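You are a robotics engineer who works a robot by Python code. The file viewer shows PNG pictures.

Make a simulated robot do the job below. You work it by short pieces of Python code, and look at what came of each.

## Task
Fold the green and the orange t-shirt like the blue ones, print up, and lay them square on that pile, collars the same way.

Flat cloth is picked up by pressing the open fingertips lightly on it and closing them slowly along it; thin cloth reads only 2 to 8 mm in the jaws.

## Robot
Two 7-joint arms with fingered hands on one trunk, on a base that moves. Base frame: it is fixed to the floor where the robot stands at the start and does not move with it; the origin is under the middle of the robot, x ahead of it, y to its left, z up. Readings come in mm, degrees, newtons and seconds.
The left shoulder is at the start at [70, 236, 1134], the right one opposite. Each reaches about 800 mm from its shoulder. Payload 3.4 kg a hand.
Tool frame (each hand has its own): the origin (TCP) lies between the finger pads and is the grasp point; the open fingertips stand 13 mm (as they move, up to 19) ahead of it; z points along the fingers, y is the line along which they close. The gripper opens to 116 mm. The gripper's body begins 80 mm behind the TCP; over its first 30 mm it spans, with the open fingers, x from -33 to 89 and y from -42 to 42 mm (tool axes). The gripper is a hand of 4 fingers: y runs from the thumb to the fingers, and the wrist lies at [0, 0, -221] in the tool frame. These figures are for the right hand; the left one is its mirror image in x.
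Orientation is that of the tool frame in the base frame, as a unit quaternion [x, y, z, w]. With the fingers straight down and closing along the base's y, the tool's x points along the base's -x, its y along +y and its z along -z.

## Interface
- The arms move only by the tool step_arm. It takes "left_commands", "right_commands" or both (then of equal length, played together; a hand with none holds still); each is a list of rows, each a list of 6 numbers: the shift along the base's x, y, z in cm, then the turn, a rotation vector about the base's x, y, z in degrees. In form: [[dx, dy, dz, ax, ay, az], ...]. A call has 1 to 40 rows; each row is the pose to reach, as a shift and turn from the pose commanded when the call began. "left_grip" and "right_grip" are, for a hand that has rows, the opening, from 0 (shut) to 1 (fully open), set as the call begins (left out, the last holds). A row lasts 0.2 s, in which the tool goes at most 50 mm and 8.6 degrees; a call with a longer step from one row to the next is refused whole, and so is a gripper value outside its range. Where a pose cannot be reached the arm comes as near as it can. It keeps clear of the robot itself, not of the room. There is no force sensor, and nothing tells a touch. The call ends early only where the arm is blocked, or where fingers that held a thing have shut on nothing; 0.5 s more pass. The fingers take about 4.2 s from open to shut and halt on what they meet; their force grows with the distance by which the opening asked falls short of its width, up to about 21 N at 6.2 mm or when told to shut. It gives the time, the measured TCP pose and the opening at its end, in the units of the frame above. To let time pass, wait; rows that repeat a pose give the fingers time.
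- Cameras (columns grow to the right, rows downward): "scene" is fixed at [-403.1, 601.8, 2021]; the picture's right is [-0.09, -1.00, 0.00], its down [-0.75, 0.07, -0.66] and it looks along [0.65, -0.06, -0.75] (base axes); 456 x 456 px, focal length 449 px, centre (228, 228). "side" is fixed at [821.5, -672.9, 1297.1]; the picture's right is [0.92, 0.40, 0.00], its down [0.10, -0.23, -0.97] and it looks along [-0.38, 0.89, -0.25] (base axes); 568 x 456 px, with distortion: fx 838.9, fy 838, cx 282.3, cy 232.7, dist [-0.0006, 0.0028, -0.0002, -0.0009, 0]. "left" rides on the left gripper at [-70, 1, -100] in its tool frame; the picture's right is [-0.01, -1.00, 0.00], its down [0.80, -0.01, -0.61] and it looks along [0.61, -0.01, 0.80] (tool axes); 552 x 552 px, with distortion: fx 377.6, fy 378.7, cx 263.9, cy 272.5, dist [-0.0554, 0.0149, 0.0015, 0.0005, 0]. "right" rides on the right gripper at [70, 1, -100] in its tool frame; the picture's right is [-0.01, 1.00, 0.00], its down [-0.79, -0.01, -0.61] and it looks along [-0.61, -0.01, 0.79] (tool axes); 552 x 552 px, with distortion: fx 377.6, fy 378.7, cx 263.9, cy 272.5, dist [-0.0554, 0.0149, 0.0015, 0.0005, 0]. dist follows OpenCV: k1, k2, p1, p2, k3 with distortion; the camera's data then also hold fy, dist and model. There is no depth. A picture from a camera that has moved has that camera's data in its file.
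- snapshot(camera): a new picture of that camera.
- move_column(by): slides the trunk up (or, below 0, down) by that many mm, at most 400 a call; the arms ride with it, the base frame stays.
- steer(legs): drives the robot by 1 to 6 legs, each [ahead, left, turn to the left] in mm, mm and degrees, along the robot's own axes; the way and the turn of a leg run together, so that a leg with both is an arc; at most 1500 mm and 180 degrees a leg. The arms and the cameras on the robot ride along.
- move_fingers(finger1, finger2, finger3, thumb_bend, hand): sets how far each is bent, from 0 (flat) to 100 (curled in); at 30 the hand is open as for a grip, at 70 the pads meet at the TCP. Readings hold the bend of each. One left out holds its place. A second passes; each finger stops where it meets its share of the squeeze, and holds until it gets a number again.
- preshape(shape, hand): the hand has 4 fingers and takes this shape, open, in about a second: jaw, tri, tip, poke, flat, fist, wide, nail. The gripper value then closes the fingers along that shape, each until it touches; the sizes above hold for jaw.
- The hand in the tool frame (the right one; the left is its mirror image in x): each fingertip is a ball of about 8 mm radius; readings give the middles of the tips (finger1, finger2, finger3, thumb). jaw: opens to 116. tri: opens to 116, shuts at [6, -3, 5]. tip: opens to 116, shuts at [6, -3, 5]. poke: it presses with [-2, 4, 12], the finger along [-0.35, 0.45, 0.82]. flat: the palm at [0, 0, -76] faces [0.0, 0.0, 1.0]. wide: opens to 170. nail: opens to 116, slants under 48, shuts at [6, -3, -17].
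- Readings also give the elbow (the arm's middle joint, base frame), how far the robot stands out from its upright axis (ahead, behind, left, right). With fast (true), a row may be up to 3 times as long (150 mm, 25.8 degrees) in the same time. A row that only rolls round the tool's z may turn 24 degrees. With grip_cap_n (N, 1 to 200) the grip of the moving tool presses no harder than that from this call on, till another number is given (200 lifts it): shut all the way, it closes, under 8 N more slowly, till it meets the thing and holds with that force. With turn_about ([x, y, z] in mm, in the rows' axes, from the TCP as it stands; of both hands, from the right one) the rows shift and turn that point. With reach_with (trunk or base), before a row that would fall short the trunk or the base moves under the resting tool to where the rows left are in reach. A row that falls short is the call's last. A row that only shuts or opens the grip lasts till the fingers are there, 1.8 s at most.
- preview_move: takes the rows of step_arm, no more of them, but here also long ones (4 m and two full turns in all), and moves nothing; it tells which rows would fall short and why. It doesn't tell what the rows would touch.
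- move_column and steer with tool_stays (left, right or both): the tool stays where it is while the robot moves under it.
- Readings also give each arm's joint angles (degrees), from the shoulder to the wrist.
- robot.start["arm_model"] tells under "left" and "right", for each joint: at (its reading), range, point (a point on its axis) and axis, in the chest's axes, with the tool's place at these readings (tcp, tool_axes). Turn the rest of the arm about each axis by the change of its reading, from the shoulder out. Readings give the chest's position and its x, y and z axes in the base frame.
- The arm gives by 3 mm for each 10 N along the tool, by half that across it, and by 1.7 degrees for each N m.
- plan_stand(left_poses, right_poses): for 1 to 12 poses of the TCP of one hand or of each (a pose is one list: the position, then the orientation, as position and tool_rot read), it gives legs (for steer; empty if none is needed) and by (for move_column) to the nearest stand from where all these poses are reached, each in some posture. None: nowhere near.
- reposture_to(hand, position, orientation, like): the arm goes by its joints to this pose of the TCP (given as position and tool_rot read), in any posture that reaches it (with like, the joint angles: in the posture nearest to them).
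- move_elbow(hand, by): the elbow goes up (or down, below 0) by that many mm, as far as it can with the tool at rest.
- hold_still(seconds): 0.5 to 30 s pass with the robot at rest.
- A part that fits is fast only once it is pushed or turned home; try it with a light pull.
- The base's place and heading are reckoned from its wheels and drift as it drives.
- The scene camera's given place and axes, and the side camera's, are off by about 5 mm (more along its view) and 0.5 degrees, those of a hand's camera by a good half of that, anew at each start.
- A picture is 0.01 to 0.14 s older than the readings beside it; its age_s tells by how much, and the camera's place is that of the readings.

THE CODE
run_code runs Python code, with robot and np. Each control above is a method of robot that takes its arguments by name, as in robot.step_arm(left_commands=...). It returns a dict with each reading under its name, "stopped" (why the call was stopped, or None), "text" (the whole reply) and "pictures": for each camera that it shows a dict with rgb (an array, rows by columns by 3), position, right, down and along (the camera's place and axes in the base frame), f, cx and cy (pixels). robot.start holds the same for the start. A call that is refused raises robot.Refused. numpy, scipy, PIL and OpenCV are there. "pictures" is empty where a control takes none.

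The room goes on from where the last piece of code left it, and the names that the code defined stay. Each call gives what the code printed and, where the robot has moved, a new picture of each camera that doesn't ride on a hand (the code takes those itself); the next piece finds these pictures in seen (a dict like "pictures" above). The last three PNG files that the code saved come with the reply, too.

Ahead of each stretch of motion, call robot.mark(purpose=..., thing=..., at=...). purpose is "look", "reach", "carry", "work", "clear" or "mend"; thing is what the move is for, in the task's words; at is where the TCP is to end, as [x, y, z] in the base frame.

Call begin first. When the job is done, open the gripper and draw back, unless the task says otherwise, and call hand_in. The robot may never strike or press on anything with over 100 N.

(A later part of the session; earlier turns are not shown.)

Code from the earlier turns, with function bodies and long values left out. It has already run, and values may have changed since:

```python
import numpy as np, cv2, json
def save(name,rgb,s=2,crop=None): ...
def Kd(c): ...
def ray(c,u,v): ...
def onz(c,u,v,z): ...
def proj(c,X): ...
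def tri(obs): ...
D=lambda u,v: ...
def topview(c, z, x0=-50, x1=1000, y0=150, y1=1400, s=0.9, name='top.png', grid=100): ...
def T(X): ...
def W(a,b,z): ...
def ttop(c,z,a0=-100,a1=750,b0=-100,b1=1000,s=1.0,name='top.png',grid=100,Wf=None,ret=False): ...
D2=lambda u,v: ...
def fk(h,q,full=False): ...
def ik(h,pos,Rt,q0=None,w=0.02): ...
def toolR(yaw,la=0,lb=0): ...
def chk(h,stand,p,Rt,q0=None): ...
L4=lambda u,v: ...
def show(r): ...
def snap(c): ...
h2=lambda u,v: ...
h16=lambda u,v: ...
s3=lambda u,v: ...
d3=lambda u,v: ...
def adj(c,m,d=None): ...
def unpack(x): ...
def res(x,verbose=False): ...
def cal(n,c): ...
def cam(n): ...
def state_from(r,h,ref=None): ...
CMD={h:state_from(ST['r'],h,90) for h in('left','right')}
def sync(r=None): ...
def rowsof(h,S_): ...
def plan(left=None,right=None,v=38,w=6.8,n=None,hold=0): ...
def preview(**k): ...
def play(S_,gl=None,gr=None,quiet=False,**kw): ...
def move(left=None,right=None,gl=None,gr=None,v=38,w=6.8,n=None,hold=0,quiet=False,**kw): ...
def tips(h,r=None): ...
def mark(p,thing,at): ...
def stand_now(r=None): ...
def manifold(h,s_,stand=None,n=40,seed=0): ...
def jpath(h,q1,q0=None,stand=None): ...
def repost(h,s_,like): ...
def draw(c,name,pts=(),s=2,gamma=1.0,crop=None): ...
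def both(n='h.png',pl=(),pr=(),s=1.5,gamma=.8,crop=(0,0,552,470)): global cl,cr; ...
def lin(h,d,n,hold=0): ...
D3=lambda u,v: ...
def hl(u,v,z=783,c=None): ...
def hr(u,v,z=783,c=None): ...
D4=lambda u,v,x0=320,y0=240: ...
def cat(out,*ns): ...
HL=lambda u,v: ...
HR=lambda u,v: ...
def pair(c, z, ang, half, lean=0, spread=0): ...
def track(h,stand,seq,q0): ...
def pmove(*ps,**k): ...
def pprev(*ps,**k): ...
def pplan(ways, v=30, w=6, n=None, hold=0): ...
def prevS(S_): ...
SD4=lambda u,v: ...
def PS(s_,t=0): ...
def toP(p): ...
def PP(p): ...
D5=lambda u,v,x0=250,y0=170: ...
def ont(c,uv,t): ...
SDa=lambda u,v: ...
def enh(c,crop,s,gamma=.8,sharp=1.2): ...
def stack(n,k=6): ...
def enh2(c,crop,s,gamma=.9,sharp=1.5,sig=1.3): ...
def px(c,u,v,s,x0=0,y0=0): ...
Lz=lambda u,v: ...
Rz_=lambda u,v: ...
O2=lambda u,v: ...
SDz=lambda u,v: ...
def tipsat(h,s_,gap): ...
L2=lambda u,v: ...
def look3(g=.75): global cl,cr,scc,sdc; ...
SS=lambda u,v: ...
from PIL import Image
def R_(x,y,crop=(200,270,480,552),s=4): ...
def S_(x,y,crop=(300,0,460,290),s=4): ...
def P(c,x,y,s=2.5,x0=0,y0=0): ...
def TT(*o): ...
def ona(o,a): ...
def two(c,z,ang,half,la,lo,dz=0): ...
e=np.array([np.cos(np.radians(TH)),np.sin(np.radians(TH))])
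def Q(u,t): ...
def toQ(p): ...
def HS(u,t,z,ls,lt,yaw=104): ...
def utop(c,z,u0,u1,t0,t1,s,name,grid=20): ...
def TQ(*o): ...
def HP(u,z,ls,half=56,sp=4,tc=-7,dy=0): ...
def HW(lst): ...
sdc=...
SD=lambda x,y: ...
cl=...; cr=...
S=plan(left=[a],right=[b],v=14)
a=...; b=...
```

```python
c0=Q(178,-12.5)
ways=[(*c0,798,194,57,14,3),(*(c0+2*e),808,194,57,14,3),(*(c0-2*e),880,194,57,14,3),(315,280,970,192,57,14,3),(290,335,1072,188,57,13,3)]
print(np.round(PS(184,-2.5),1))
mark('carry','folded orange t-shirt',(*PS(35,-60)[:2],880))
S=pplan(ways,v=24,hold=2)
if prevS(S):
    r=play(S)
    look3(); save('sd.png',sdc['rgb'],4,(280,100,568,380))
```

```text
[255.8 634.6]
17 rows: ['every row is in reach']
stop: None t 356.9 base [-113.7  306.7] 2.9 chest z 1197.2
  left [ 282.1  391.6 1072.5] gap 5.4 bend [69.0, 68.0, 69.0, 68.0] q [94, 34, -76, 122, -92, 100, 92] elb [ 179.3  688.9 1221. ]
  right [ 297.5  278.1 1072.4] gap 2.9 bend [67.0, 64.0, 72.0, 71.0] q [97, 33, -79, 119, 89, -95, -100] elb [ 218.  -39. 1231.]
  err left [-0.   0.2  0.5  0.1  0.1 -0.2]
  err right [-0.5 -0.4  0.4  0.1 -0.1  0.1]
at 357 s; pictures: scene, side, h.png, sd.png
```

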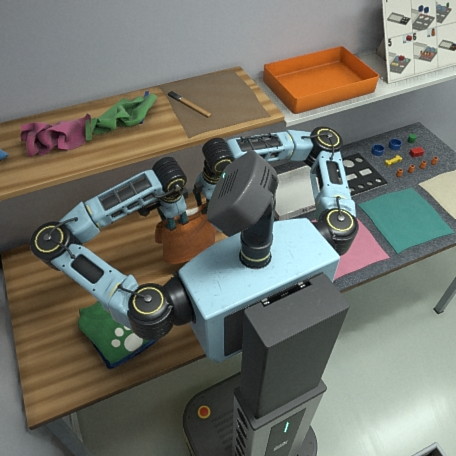

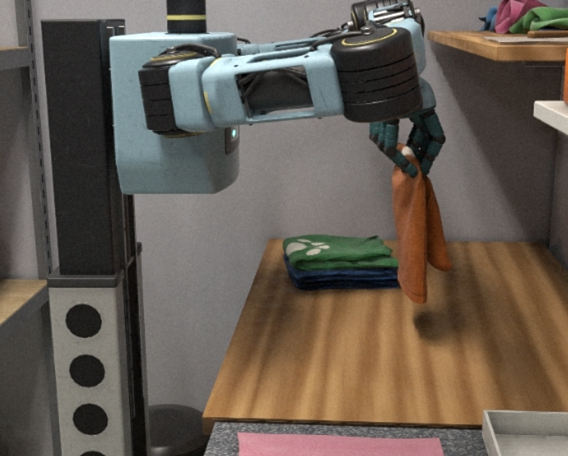

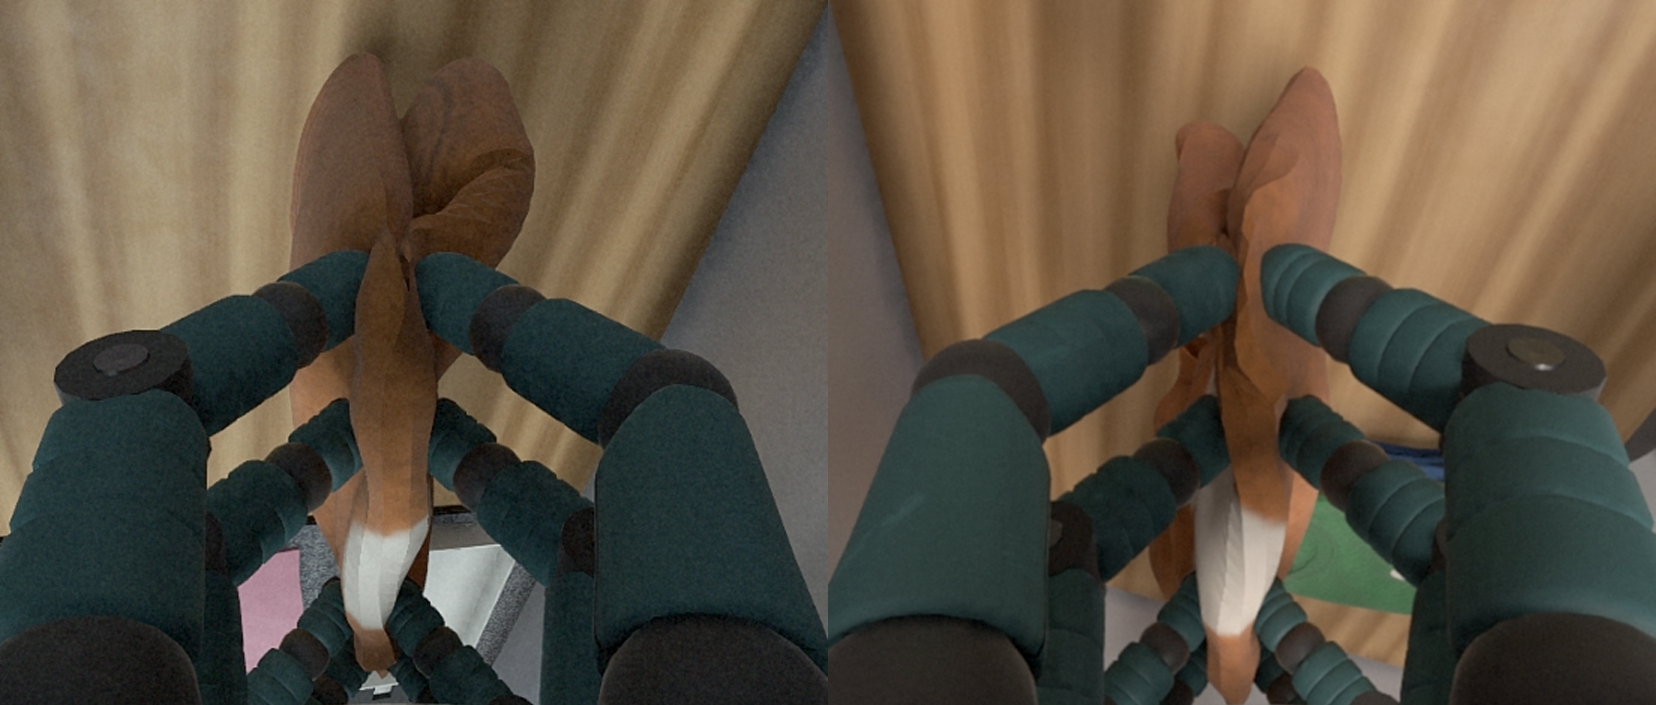

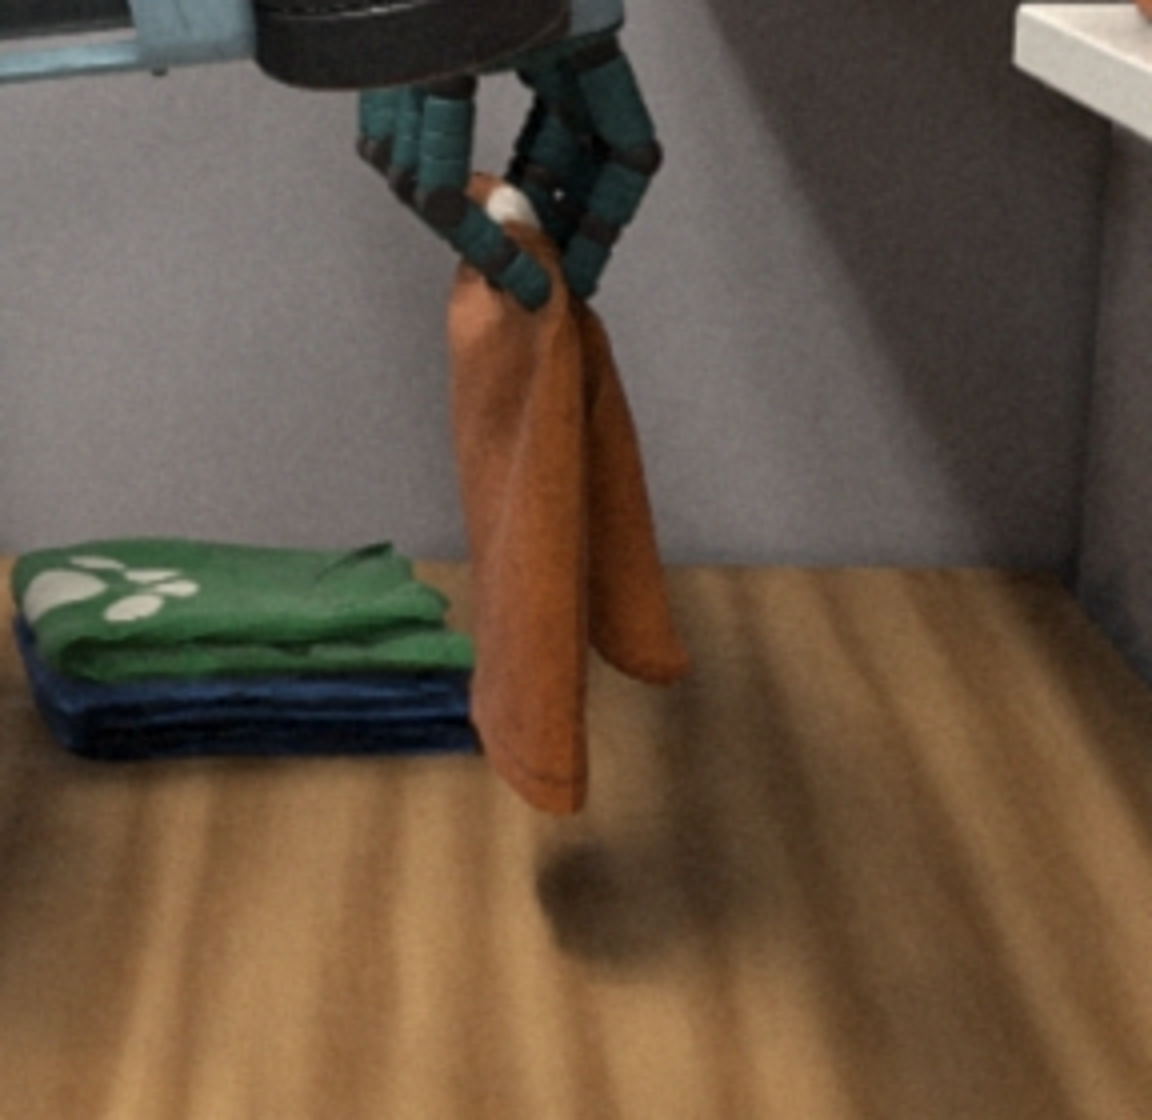

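```python
def onb(o,b):
    p0=T(onz(*o,800)); p1=T(onz(*o,1100)); f_=(b-p0[1])/(p1[1]-p0[1]); return (p0+f_*(p1-p0)).round()
print('hem R',onb(P(sdc,570,812,4,280,100),240),'top R',onb(P(sdc,670,683,4,280,100),262))
print('L cam',[T(onz(*px(cl,365,55,1.5),z)).round().tolist() for z in (885,900)],[T(onz(*px(cl,470,58,1.5),z)).round().tolist() for z in (920,940)])
print('R cam',[T(onz(*px(cr,1310-828,68,1.5),z)).round().tolist() for z in (885,900)],[T(onz(*px(cr,1200-828,124,1.5),z)).round().tolist() for z in (920,940)])
r=robot.steer(legs=[[-69,21,11.5]]); sync(r); show(r)
def nowpair():
    l,r_=CMD['left'],CMD['right']; c=(l[:2]+r_[:2])/2; d=l[:2]-r_[:2]; ang=np.degrees(np.arctan2(d[1],d[0]))+90
    n=np.array([np.cos(np.radians(ang)),np.sin(np.radians(ang))]); u=np.array([n[1],-n[0]])
    return (*c,(l[2]+r_[2])/2,ang,np.linalg.norm(d)/2,(l[4:]+r_[4:])@n/2,(l[4:]-r_[4:])@u/2)
p0=nowpair(); print(np.round(p0,1))
S=pplan([p0,(*PS(192,-2.5),1066,194.5,57,13,3)],v=24,hold=4)
if prevS(S):
    r=play(S)
    look3(); save('sd.png',sdc['rgb'],4,(240,80,480,320))
```

```text
hem R [307. 240. 860.] top R [346. 262. 906.]
L cam [[305.0, 430.0, 885.0], [302.0, 432.0, 900.0]] [[340.0, 438.0, 920.0], [333.0, 440.0, 940.0]]
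R cam [[307.0, 248.0, 885.0], [306.0, 246.0, 900.0]] [[344.0, 270.0, 920.0], [340.0, 265.0, 940.0]]
stop: stopped in leg 1: the robot was blocked (the scanner: something stands in the base's way); the commanded pose is now the measured one t 361.7 base [-173.4  314. ] 12.4 chest z 1197.2
  left [ 201.8  464.9 1072.1] gap 5.4 bend [69.0, 68.0, 69.0, 68.0] q [94, 34, -76, 121, -92, 100, 92] elb [  52.4  741.3 1221. ]
  right [ 236.3  356.6 1072.3] gap 2.9 bend [67.0, 64.0, 72.0, 71.0] q [97, 33, -79, 119, 89, -95, -100] elb [ 210.1   31.3 1231. ]
[ 219.1  410.8 1072.2  197.6   56.9   13.1    2.9]
15 rows: ['every row is in reach']
stop: None t 365.8 base [-173.4  314. ] 12.4 chest z 1197.7
  left [ 249.   692.1 1066.4] gap 5.4 bend [69.0, 68.0, 69.0, 68.0] q [88, 64, -72, 109, -93, 94, 46] elb [ -65.8  822.5 1201. ]
  right [ 278.   580.7 1065.9] gap 2.9 bend [67.0, 64.0, 72.0, 71.0] q [99, -16, -84, 54, 83, -90, -112] elb [ 168.8  258.5 1239. ]
  err left [-0.2  0.3  0.4  0.2  0.1 -0.1]
  err right [ 0.2 -0.7 -0.1  0.2 -0.2  0.1]
at 366 s; pictures: scene, side, h.png, sd.png
```

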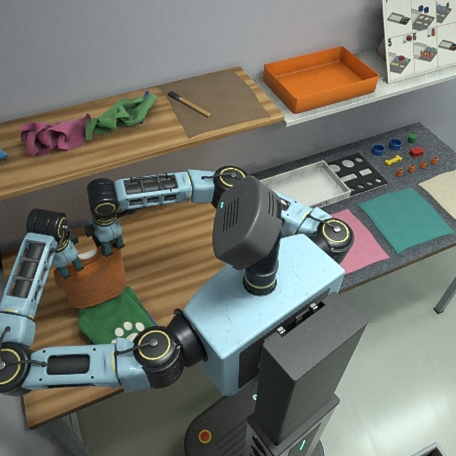

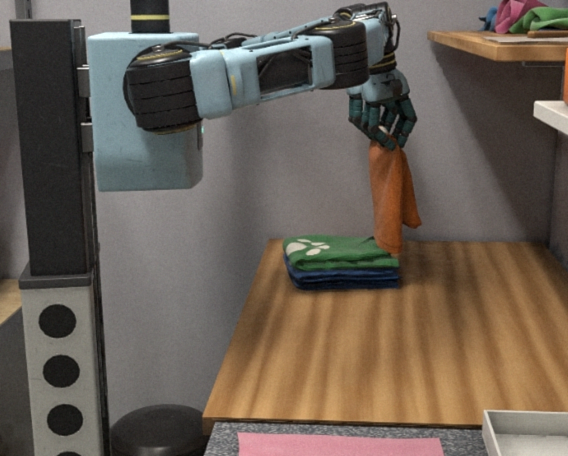

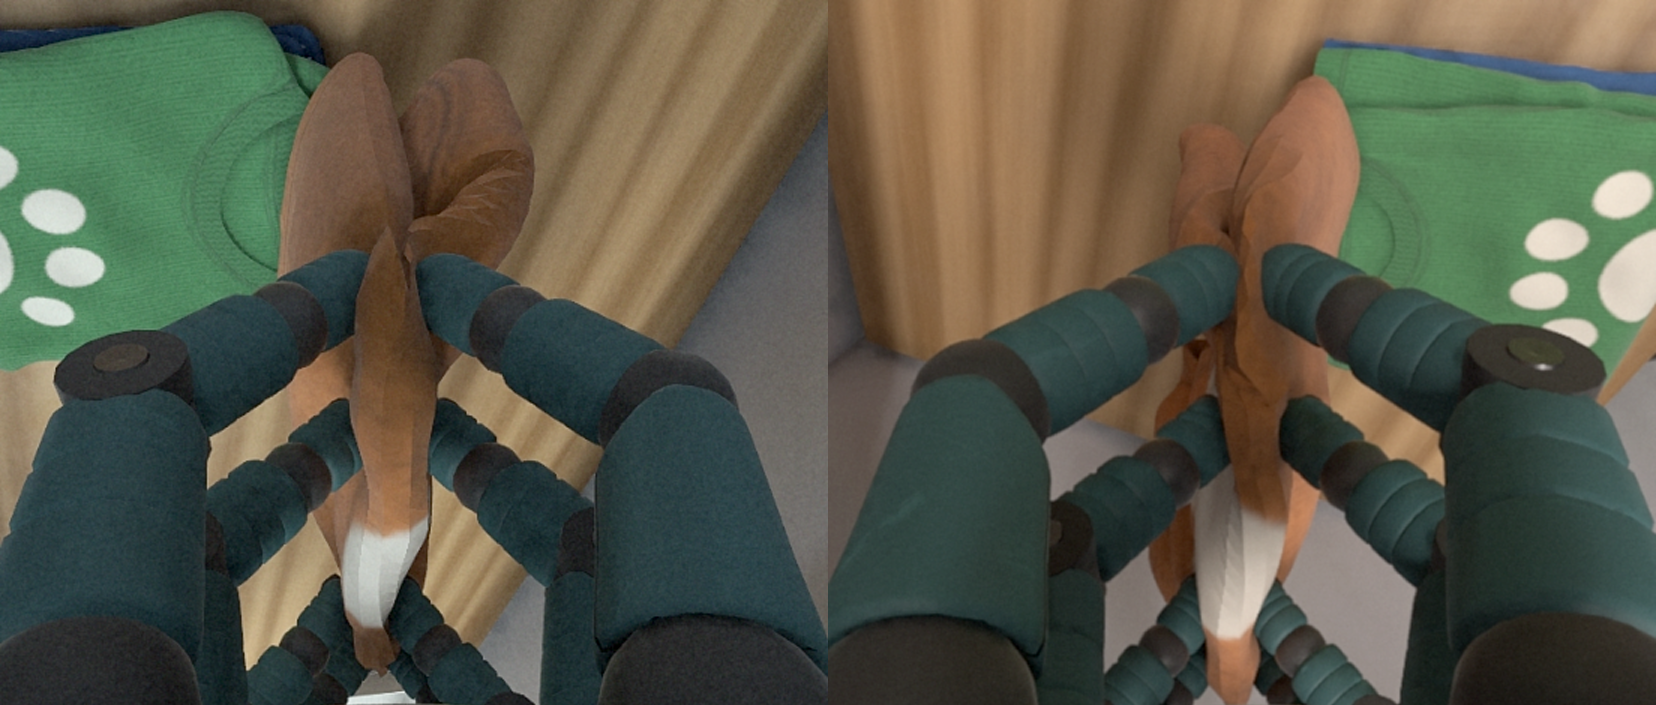

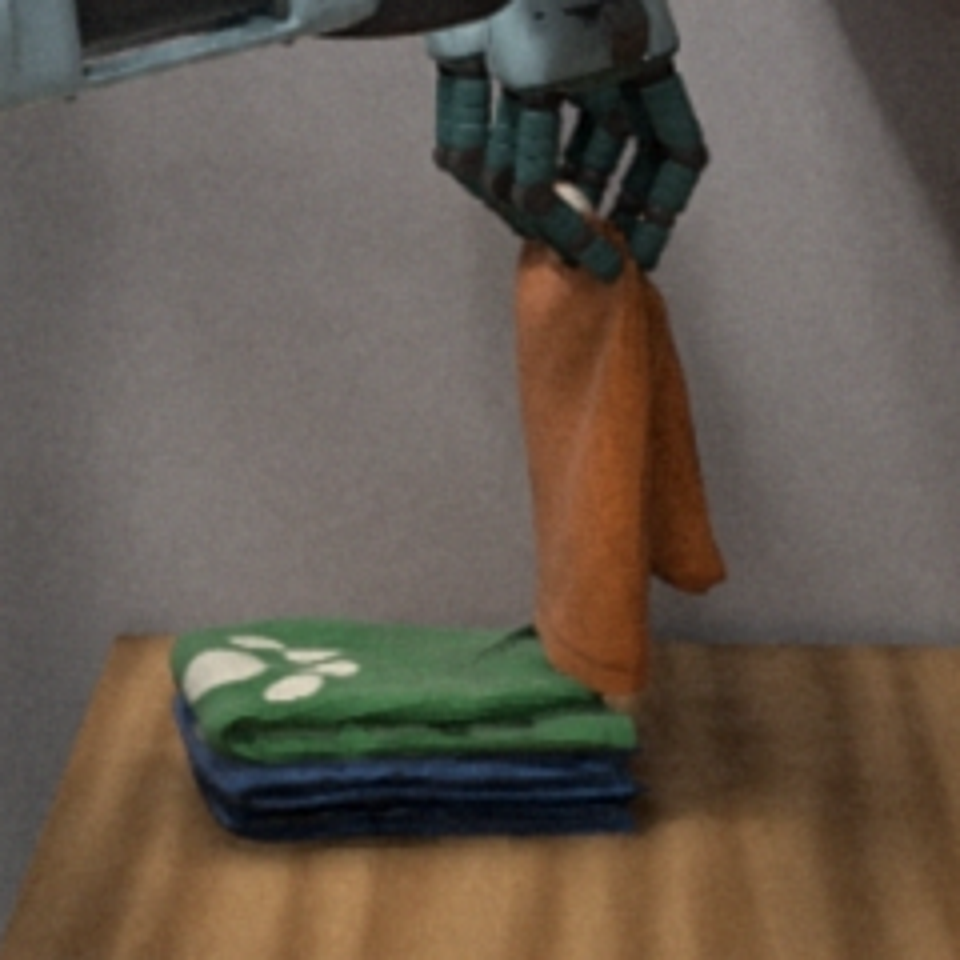

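```python
print(CMD); print(np.round(nowpair(),1))
cl=stack('left',6); cr=stack('right',6); sdc=stack('side',8); scc=stack('scene',8)
def PL(x,y,z): return np.round(toP(T(onz(*px(cl,x,y,1.5),z))),1)
def PR(x,y,z): return np.round(toP(T(onz(*px(cr,x-828,y,1.5),z))),1)
print('orange hem L',PL(362,54,860),PL(362,54,875),'top L',PL(470,58,905))
print('orange hem R',PR(1320,77,860),PR(1320,77,875),'top R',PR(1200,124,905))
print('blue far R',PR(1322,40,812),'blue R mid',PR(1640,72,812),'green far R',PR(1318,52,825),'green R mid',PR(1640,100,825))
print('blue far L',PL(305,27,812),'blue L mid',PL(20,30,812),'green L',PL(225,12,835),PL(10,52,835),'green far L',PL(328,68,825))
Image.fromarray(enh2(sdc,(270,200,430,300),7)).save('a.png')
Image.fromarray(enh2(scc,(40,220,190,380),6)).save('b.png')
```

```text
{'left': array([ 2.49238637e+02,  6.91837007e+02,  1.06600000e+03,  1.94500000e+02,
       -1.33370593e+01, -3.50497132e-01]), 'right': array([ 277.78195719,  581.46817618, 1066.        ,  194.5       ,
        -11.83477931,   -6.15938297])}
[ 263.5  636.7 1066.   194.5   57.    13.     3. ]
orange hem L [222.2  87.5 860. ] [219.5  89.5 875. ] top L [259.5  91.4 905. ]
orange hem R [193.9 -85.4 860. ] [192.6 -87.8 875. ] top R [239.9 -73.1 905. ]
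blue far R [198.3 -94.8 812. ] blue R mid [ 42.4 -86.8 812. ] green far R [198.8 -91.  825. ] green R mid [ 42.5 -76.9 825. ]
blue far L [201.   93.9 812. ] blue L mid [ 64.4  96.2 812. ] green L [162.  102.9 835. ] [ 64.2  90.  835. ] green far L [210.3  76.6 825. ]
at 366 s; pictures: a.png, b.png
```

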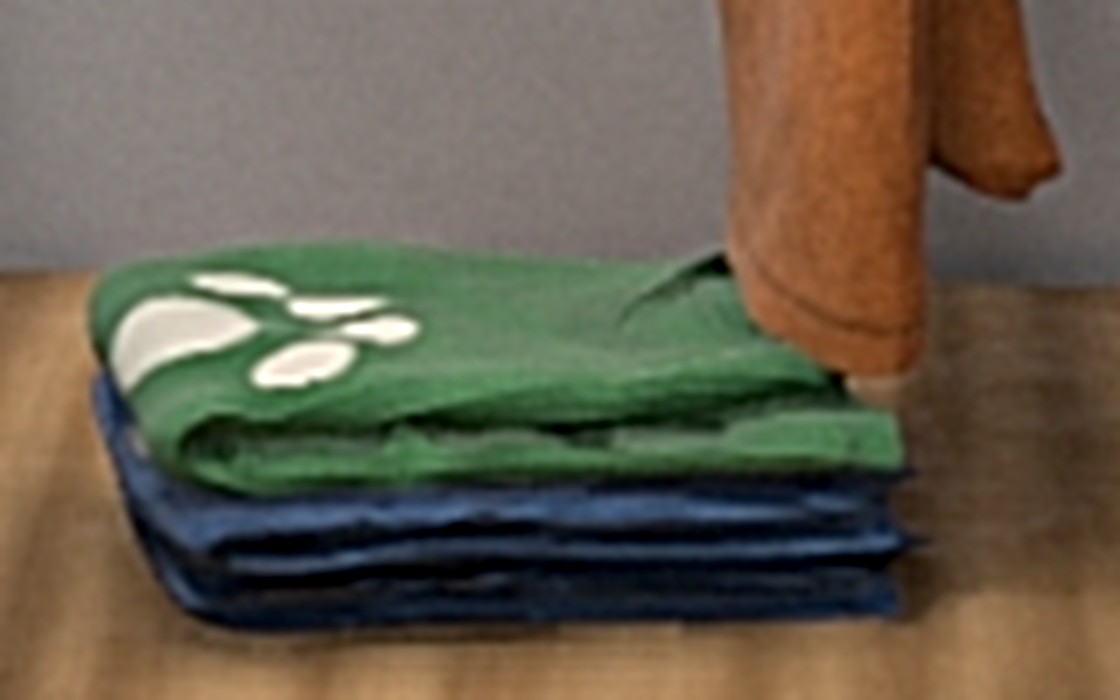

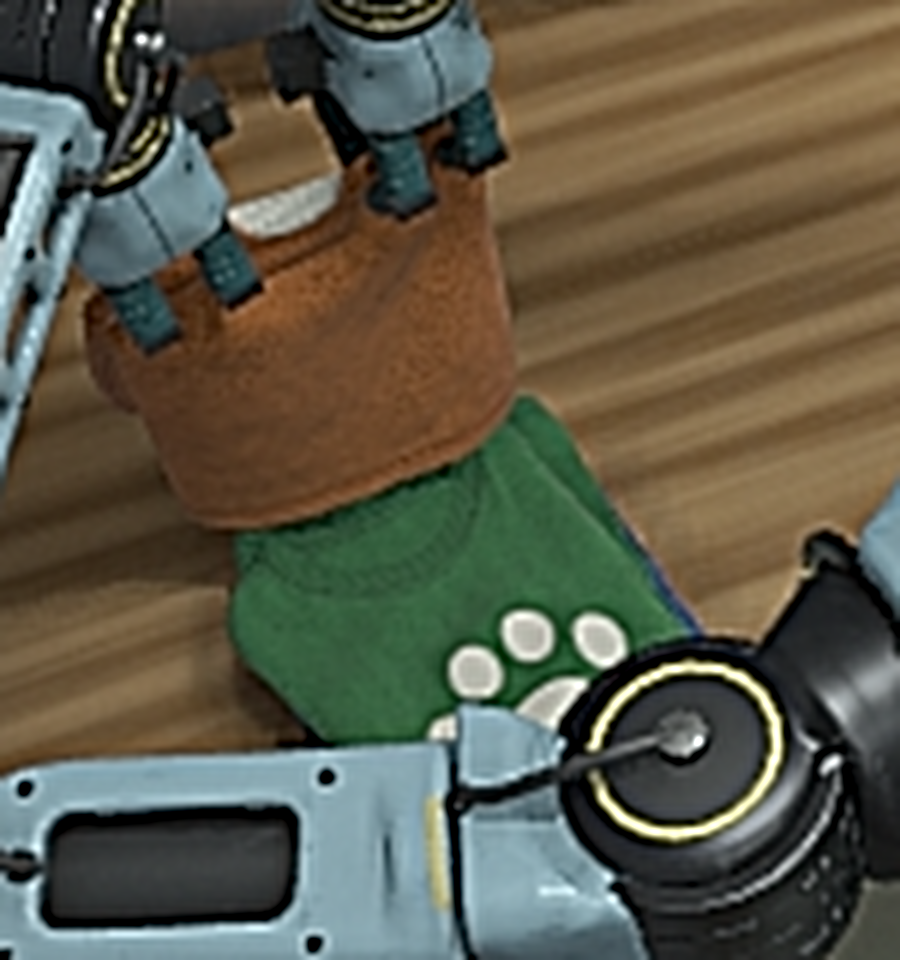

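```python
def PW(s_,t,z,lean=13,ang=193.8,sp=3): return (*PS(s_,t),z,ang,57,lean,sp)
full=[nowpair(),PW(202,-0.5,1052),PW(201,0,1036),PW(170,0.5,1004),PW(110,1.5,948),PW(60,2,903),PW(32,2.5,880)]
ok=prevS(pplan(full,v=16))
mark('carry','folded orange t-shirt',(*PS(32,-55),880))
if ok:
    r=play(pplan(full[:5],v=15,hold=1))
    look3(); Image.fromarray(enh2(sdc,(270,170,430,300),7)).save('a.png')
```

```text
19 rows: ['every row is in reach']
stop: None t 369.1 base [-173.4  314. ] 12.4 chest z 1196.4
  left [169.5 674.9 948.2] gap 5.4 bend [69.0, 68.0, 69.0, 68.0] q [77, 80, -82, 130, -104, 77, 53] elb [-139.1  836.8 1182. ]
  right [196.2 563.5 947.9] gap 2.9 bend [67.0, 64.0, 72.0, 71.0] q [88, -11, -94, 79, 76, -83, -90] elb [ 185.8  236.9 1187. ]
  err left [-0.  -0.5  0.2  0.1  0.1  0.2]
  err right [-0.5 -1.1 -0.1 -0.   0.2  0.1]
at 369 s; pictures: scene, side, h.png, a.png
```

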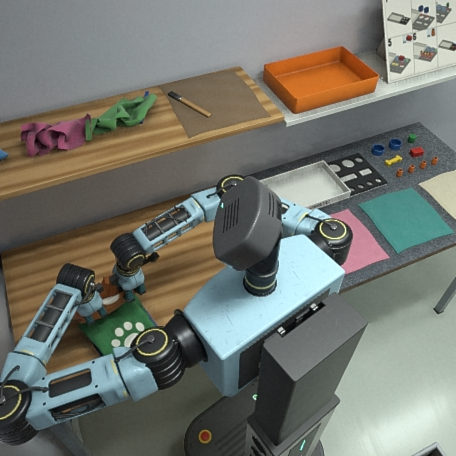

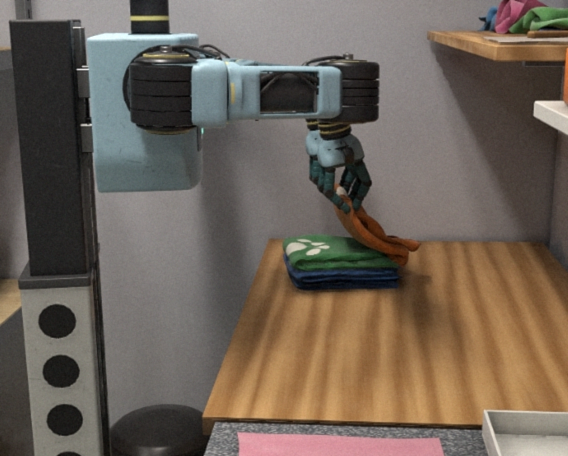

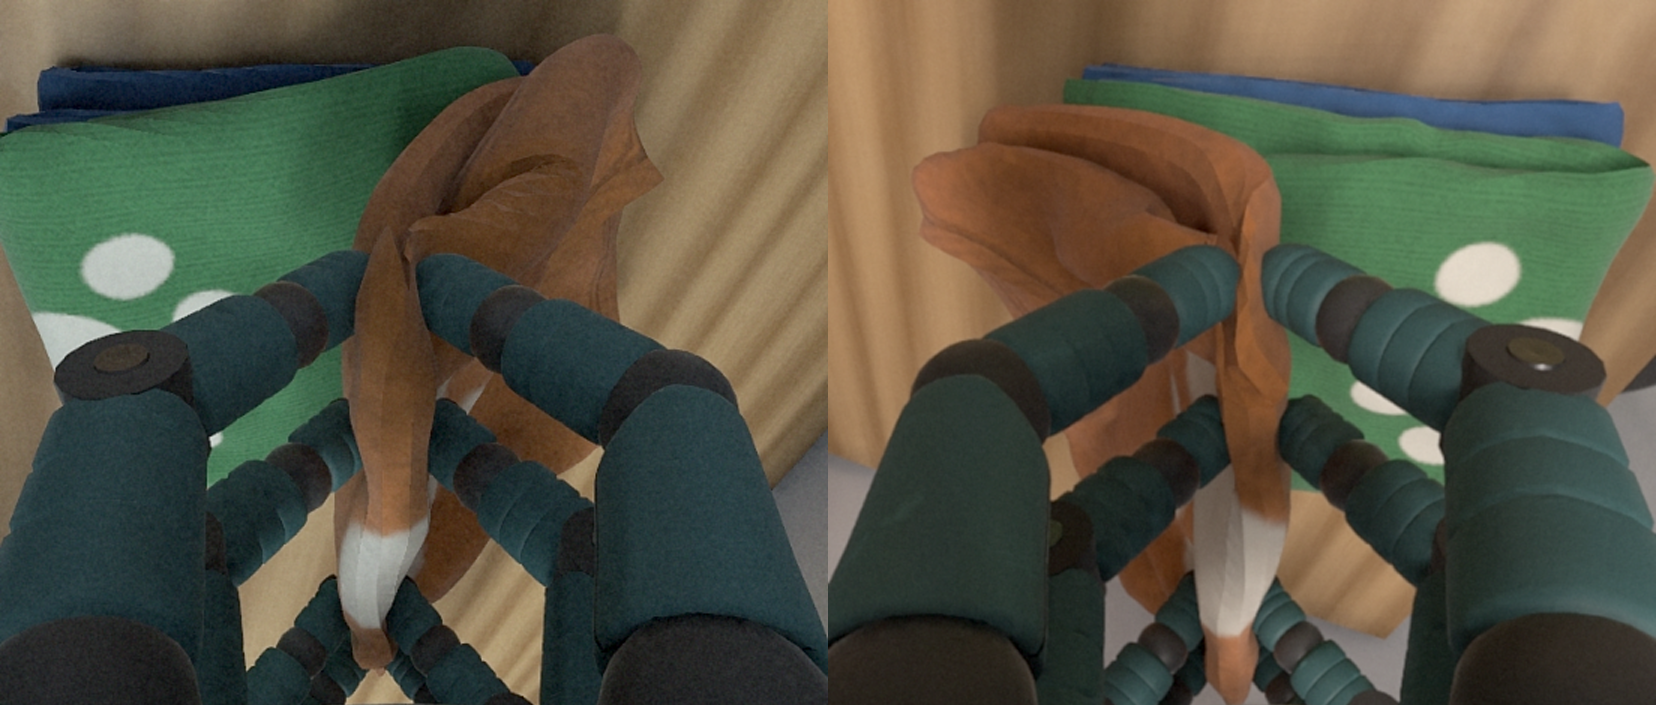

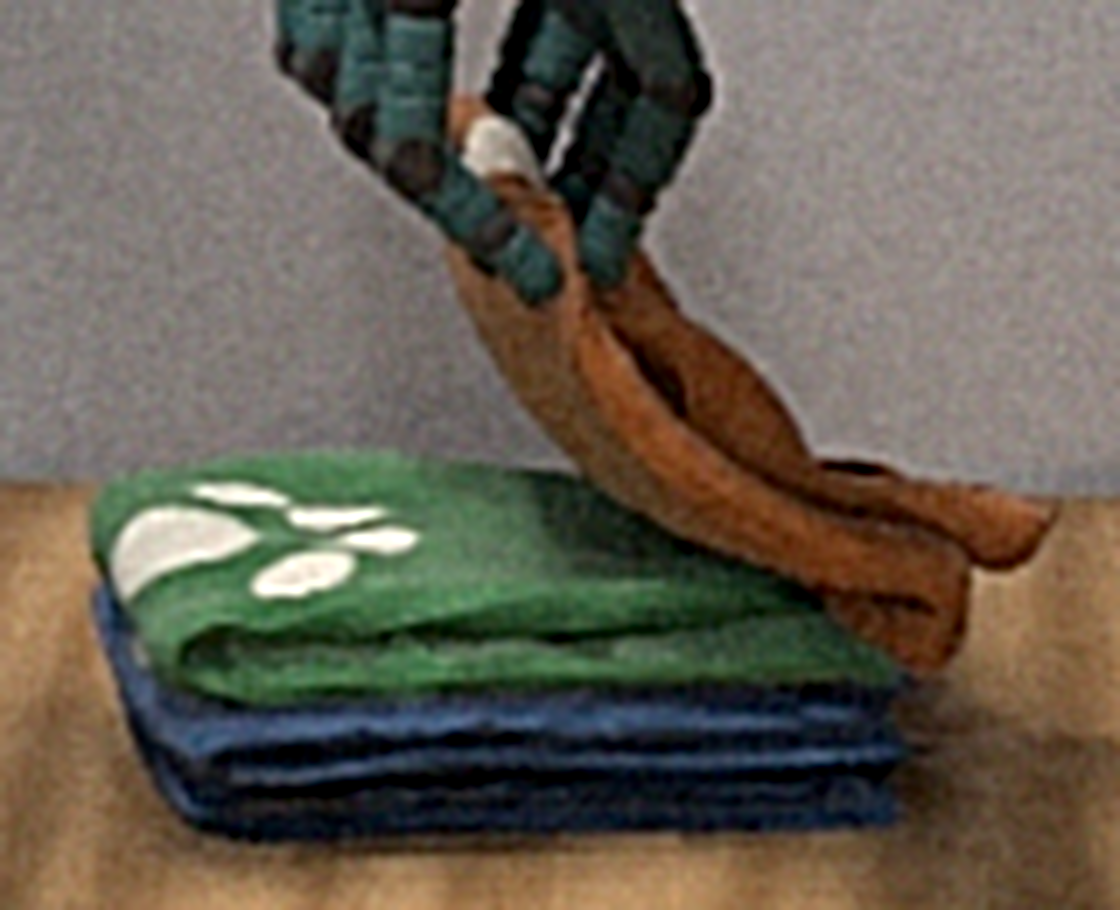

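```python
print(np.round(nowpair(),1))
mark('mend','curled-under hem of the folded orange t-shirt',(*PS(232,-56),1062))
S=pplan([nowpair(),PW(122,1.3,985,15),PW(165,0.8,1040,17),PW(230,0,1062,19)],v=18,hold=3)
if prevS(S):
    r=play(S)
    look3(); sdc=stack('side',6); Image.fromarray(enh2(sdc,(270,130,470,300),6)).save('a.png')
```

```text
[183.1 620.  948.  193.8  57.   13.    3. ]
14 rows: ['every row is in reach']
stop: None t 372.0 base [-173.4  314. ] 12.4 chest z 1196.4
  left [ 285.8  703.7 1062.6] gap 5.4 bend [69.0, 68.0, 69.0, 68.0] q [87, 62, -73, 105, -99, 89, 43] elb [ -56.3  819.3 1197. ]
  right [ 312.8  592.5 1062.4] gap 2.9 bend [67.0, 64.0, 72.0, 71.0] q [98, -20, -85, 47, 78, -86, -115] elb [ 160.3  270.9 1234. ]
  err left [-0.3 -0.2  0.6 -0.3  0.  -0.1]
  err right [-0.5 -0.7  0.4  0.2  0.2  0.2]
at 373 s; pictures: scene, side, h.png, a.png
```

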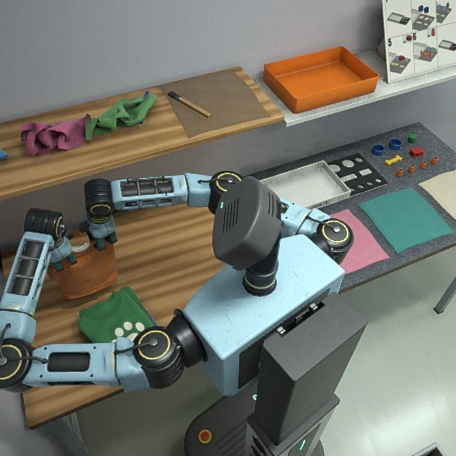

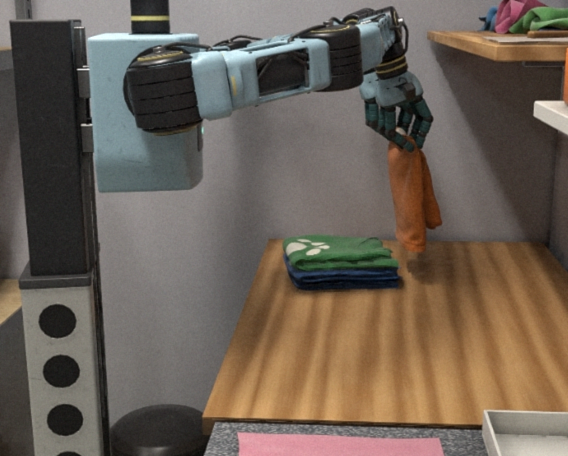

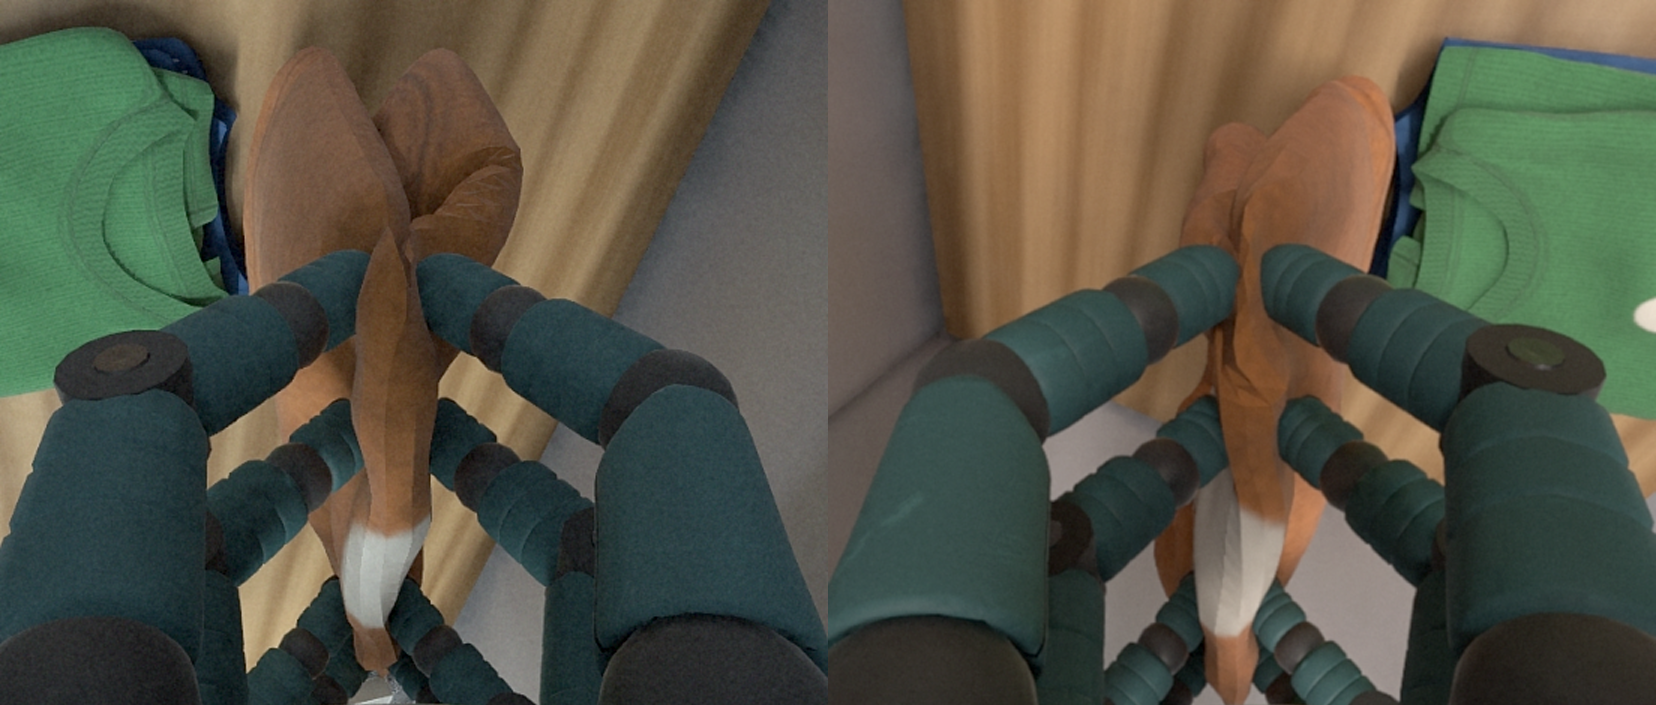

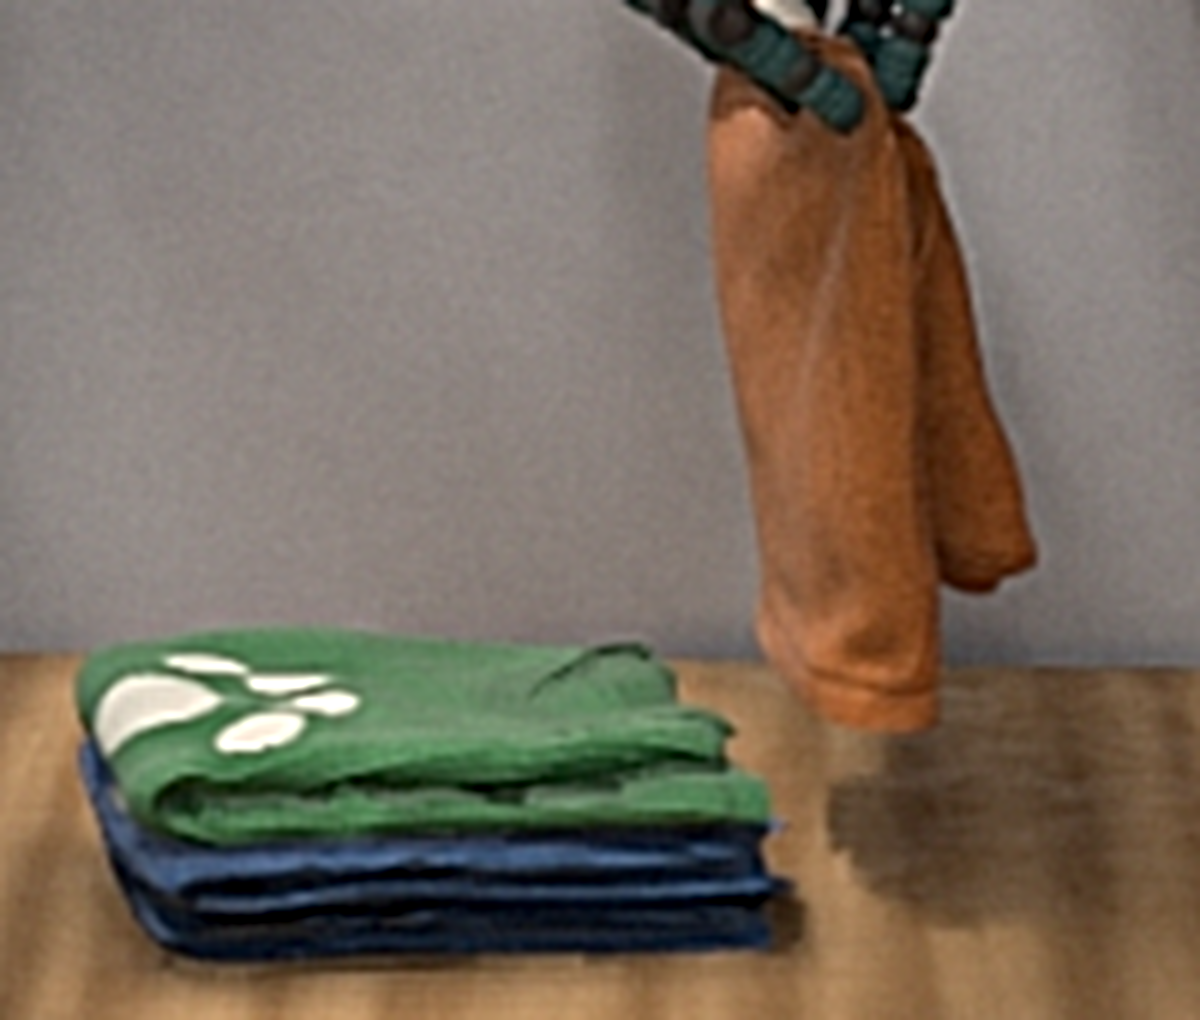

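```python
mark('carry','folded orange t-shirt',(*PS(27,-55),880))
full=[nowpair(),PW(227,0,1036,19),PW(196,0.3,1027,21),PW(150,1,1014,24),PW(106,1.5,985,25),PW(68,2,946,24),PW(40,2.3,906,22),PW(28,2.5,882,20)]
ok=prevS(pplan(full,v=15))
if ok:
    r=play(pplan(full[:5],v=14,hold=1))
    look3(); sdc=stack('side',6); Image.fromarray(enh2(sdc,(270,150,440,300),7)).save('a.png')
```

```text
22 rows: ['left hand would fall short: row 14, 15, 16, 17, 18, 19, 20, 21, 22 (row 14: joint 4 at its end (1 is at the shoulder); short by 17.0 mm and 0.0 degrees; the last pose is in reach with the trunk moved by 50.0 mm; with reach_with the robot looks for a place from which the rows are in reach)']
at 373 s; pictures: scene, side
```

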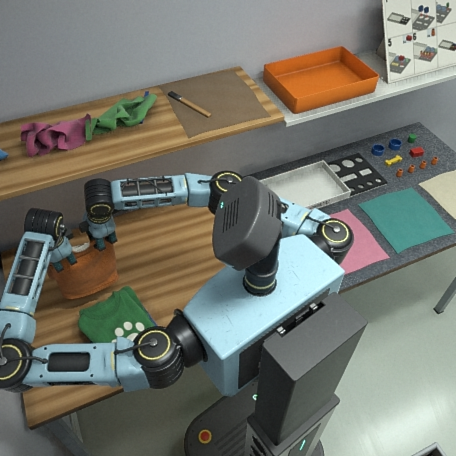

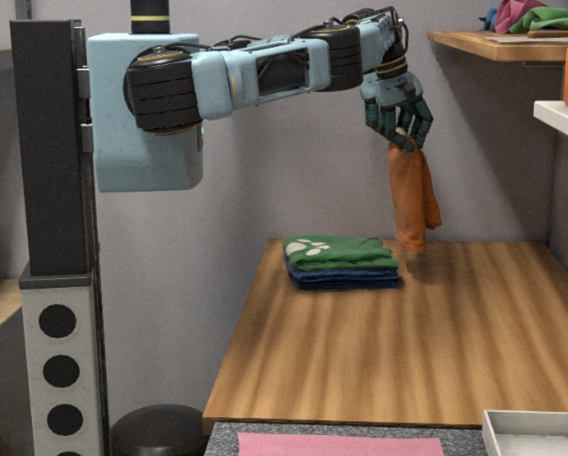

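```python
for l4,l5,l6,l7 in [(17,13,11,11),(15,10,9,10),(12,7,7,9)]:
    full=[nowpair(),PW(227,0,1036,19),PW(196,0.3,1027,20),PW(150,1,1014,20),PW(106,1.5,985,l4),PW(68,2,946,l5),PW(40,2.3,906,l6),PW(26,2.5,882,l7)]
    ok=prevS(pplan(full,v=15))
    if ok: break
if ok:
    r=play(pplan(full[:5],v=14,hold=1))
    look3(); sdc=stack('side',6); Image.fromarray(enh2(sdc,(270,150,440,300),7)).save('a.png')
```

```text
22 rows: ['every row is in reach']
stop: None t 376.7 base [-173.4  314. ] 12.4 chest z 1196.7
  left [165.9 674.3 985.1] gap 5.4 bend [69.0, 68.0, 69.0, 68.0] q [76, 83, -75, 135, -103, 79, 54] elb [-154.6  837.8 1189. ]
  right [192.6 562.5 985.6] gap 2.9 bend [67.0, 64.0, 72.0, 71.0] q [93, -10, -92, 84, 76, -86, -87] elb [ 187.   234.4 1209. ]
  err left [ 0.2 -0.   0.1  0.1 -0.  -0. ]
  err right [-0.2 -1.1  0.6  0.1 -0.1  0.2]
at 378 s; pictures: scene, side, h.png, a.png
```

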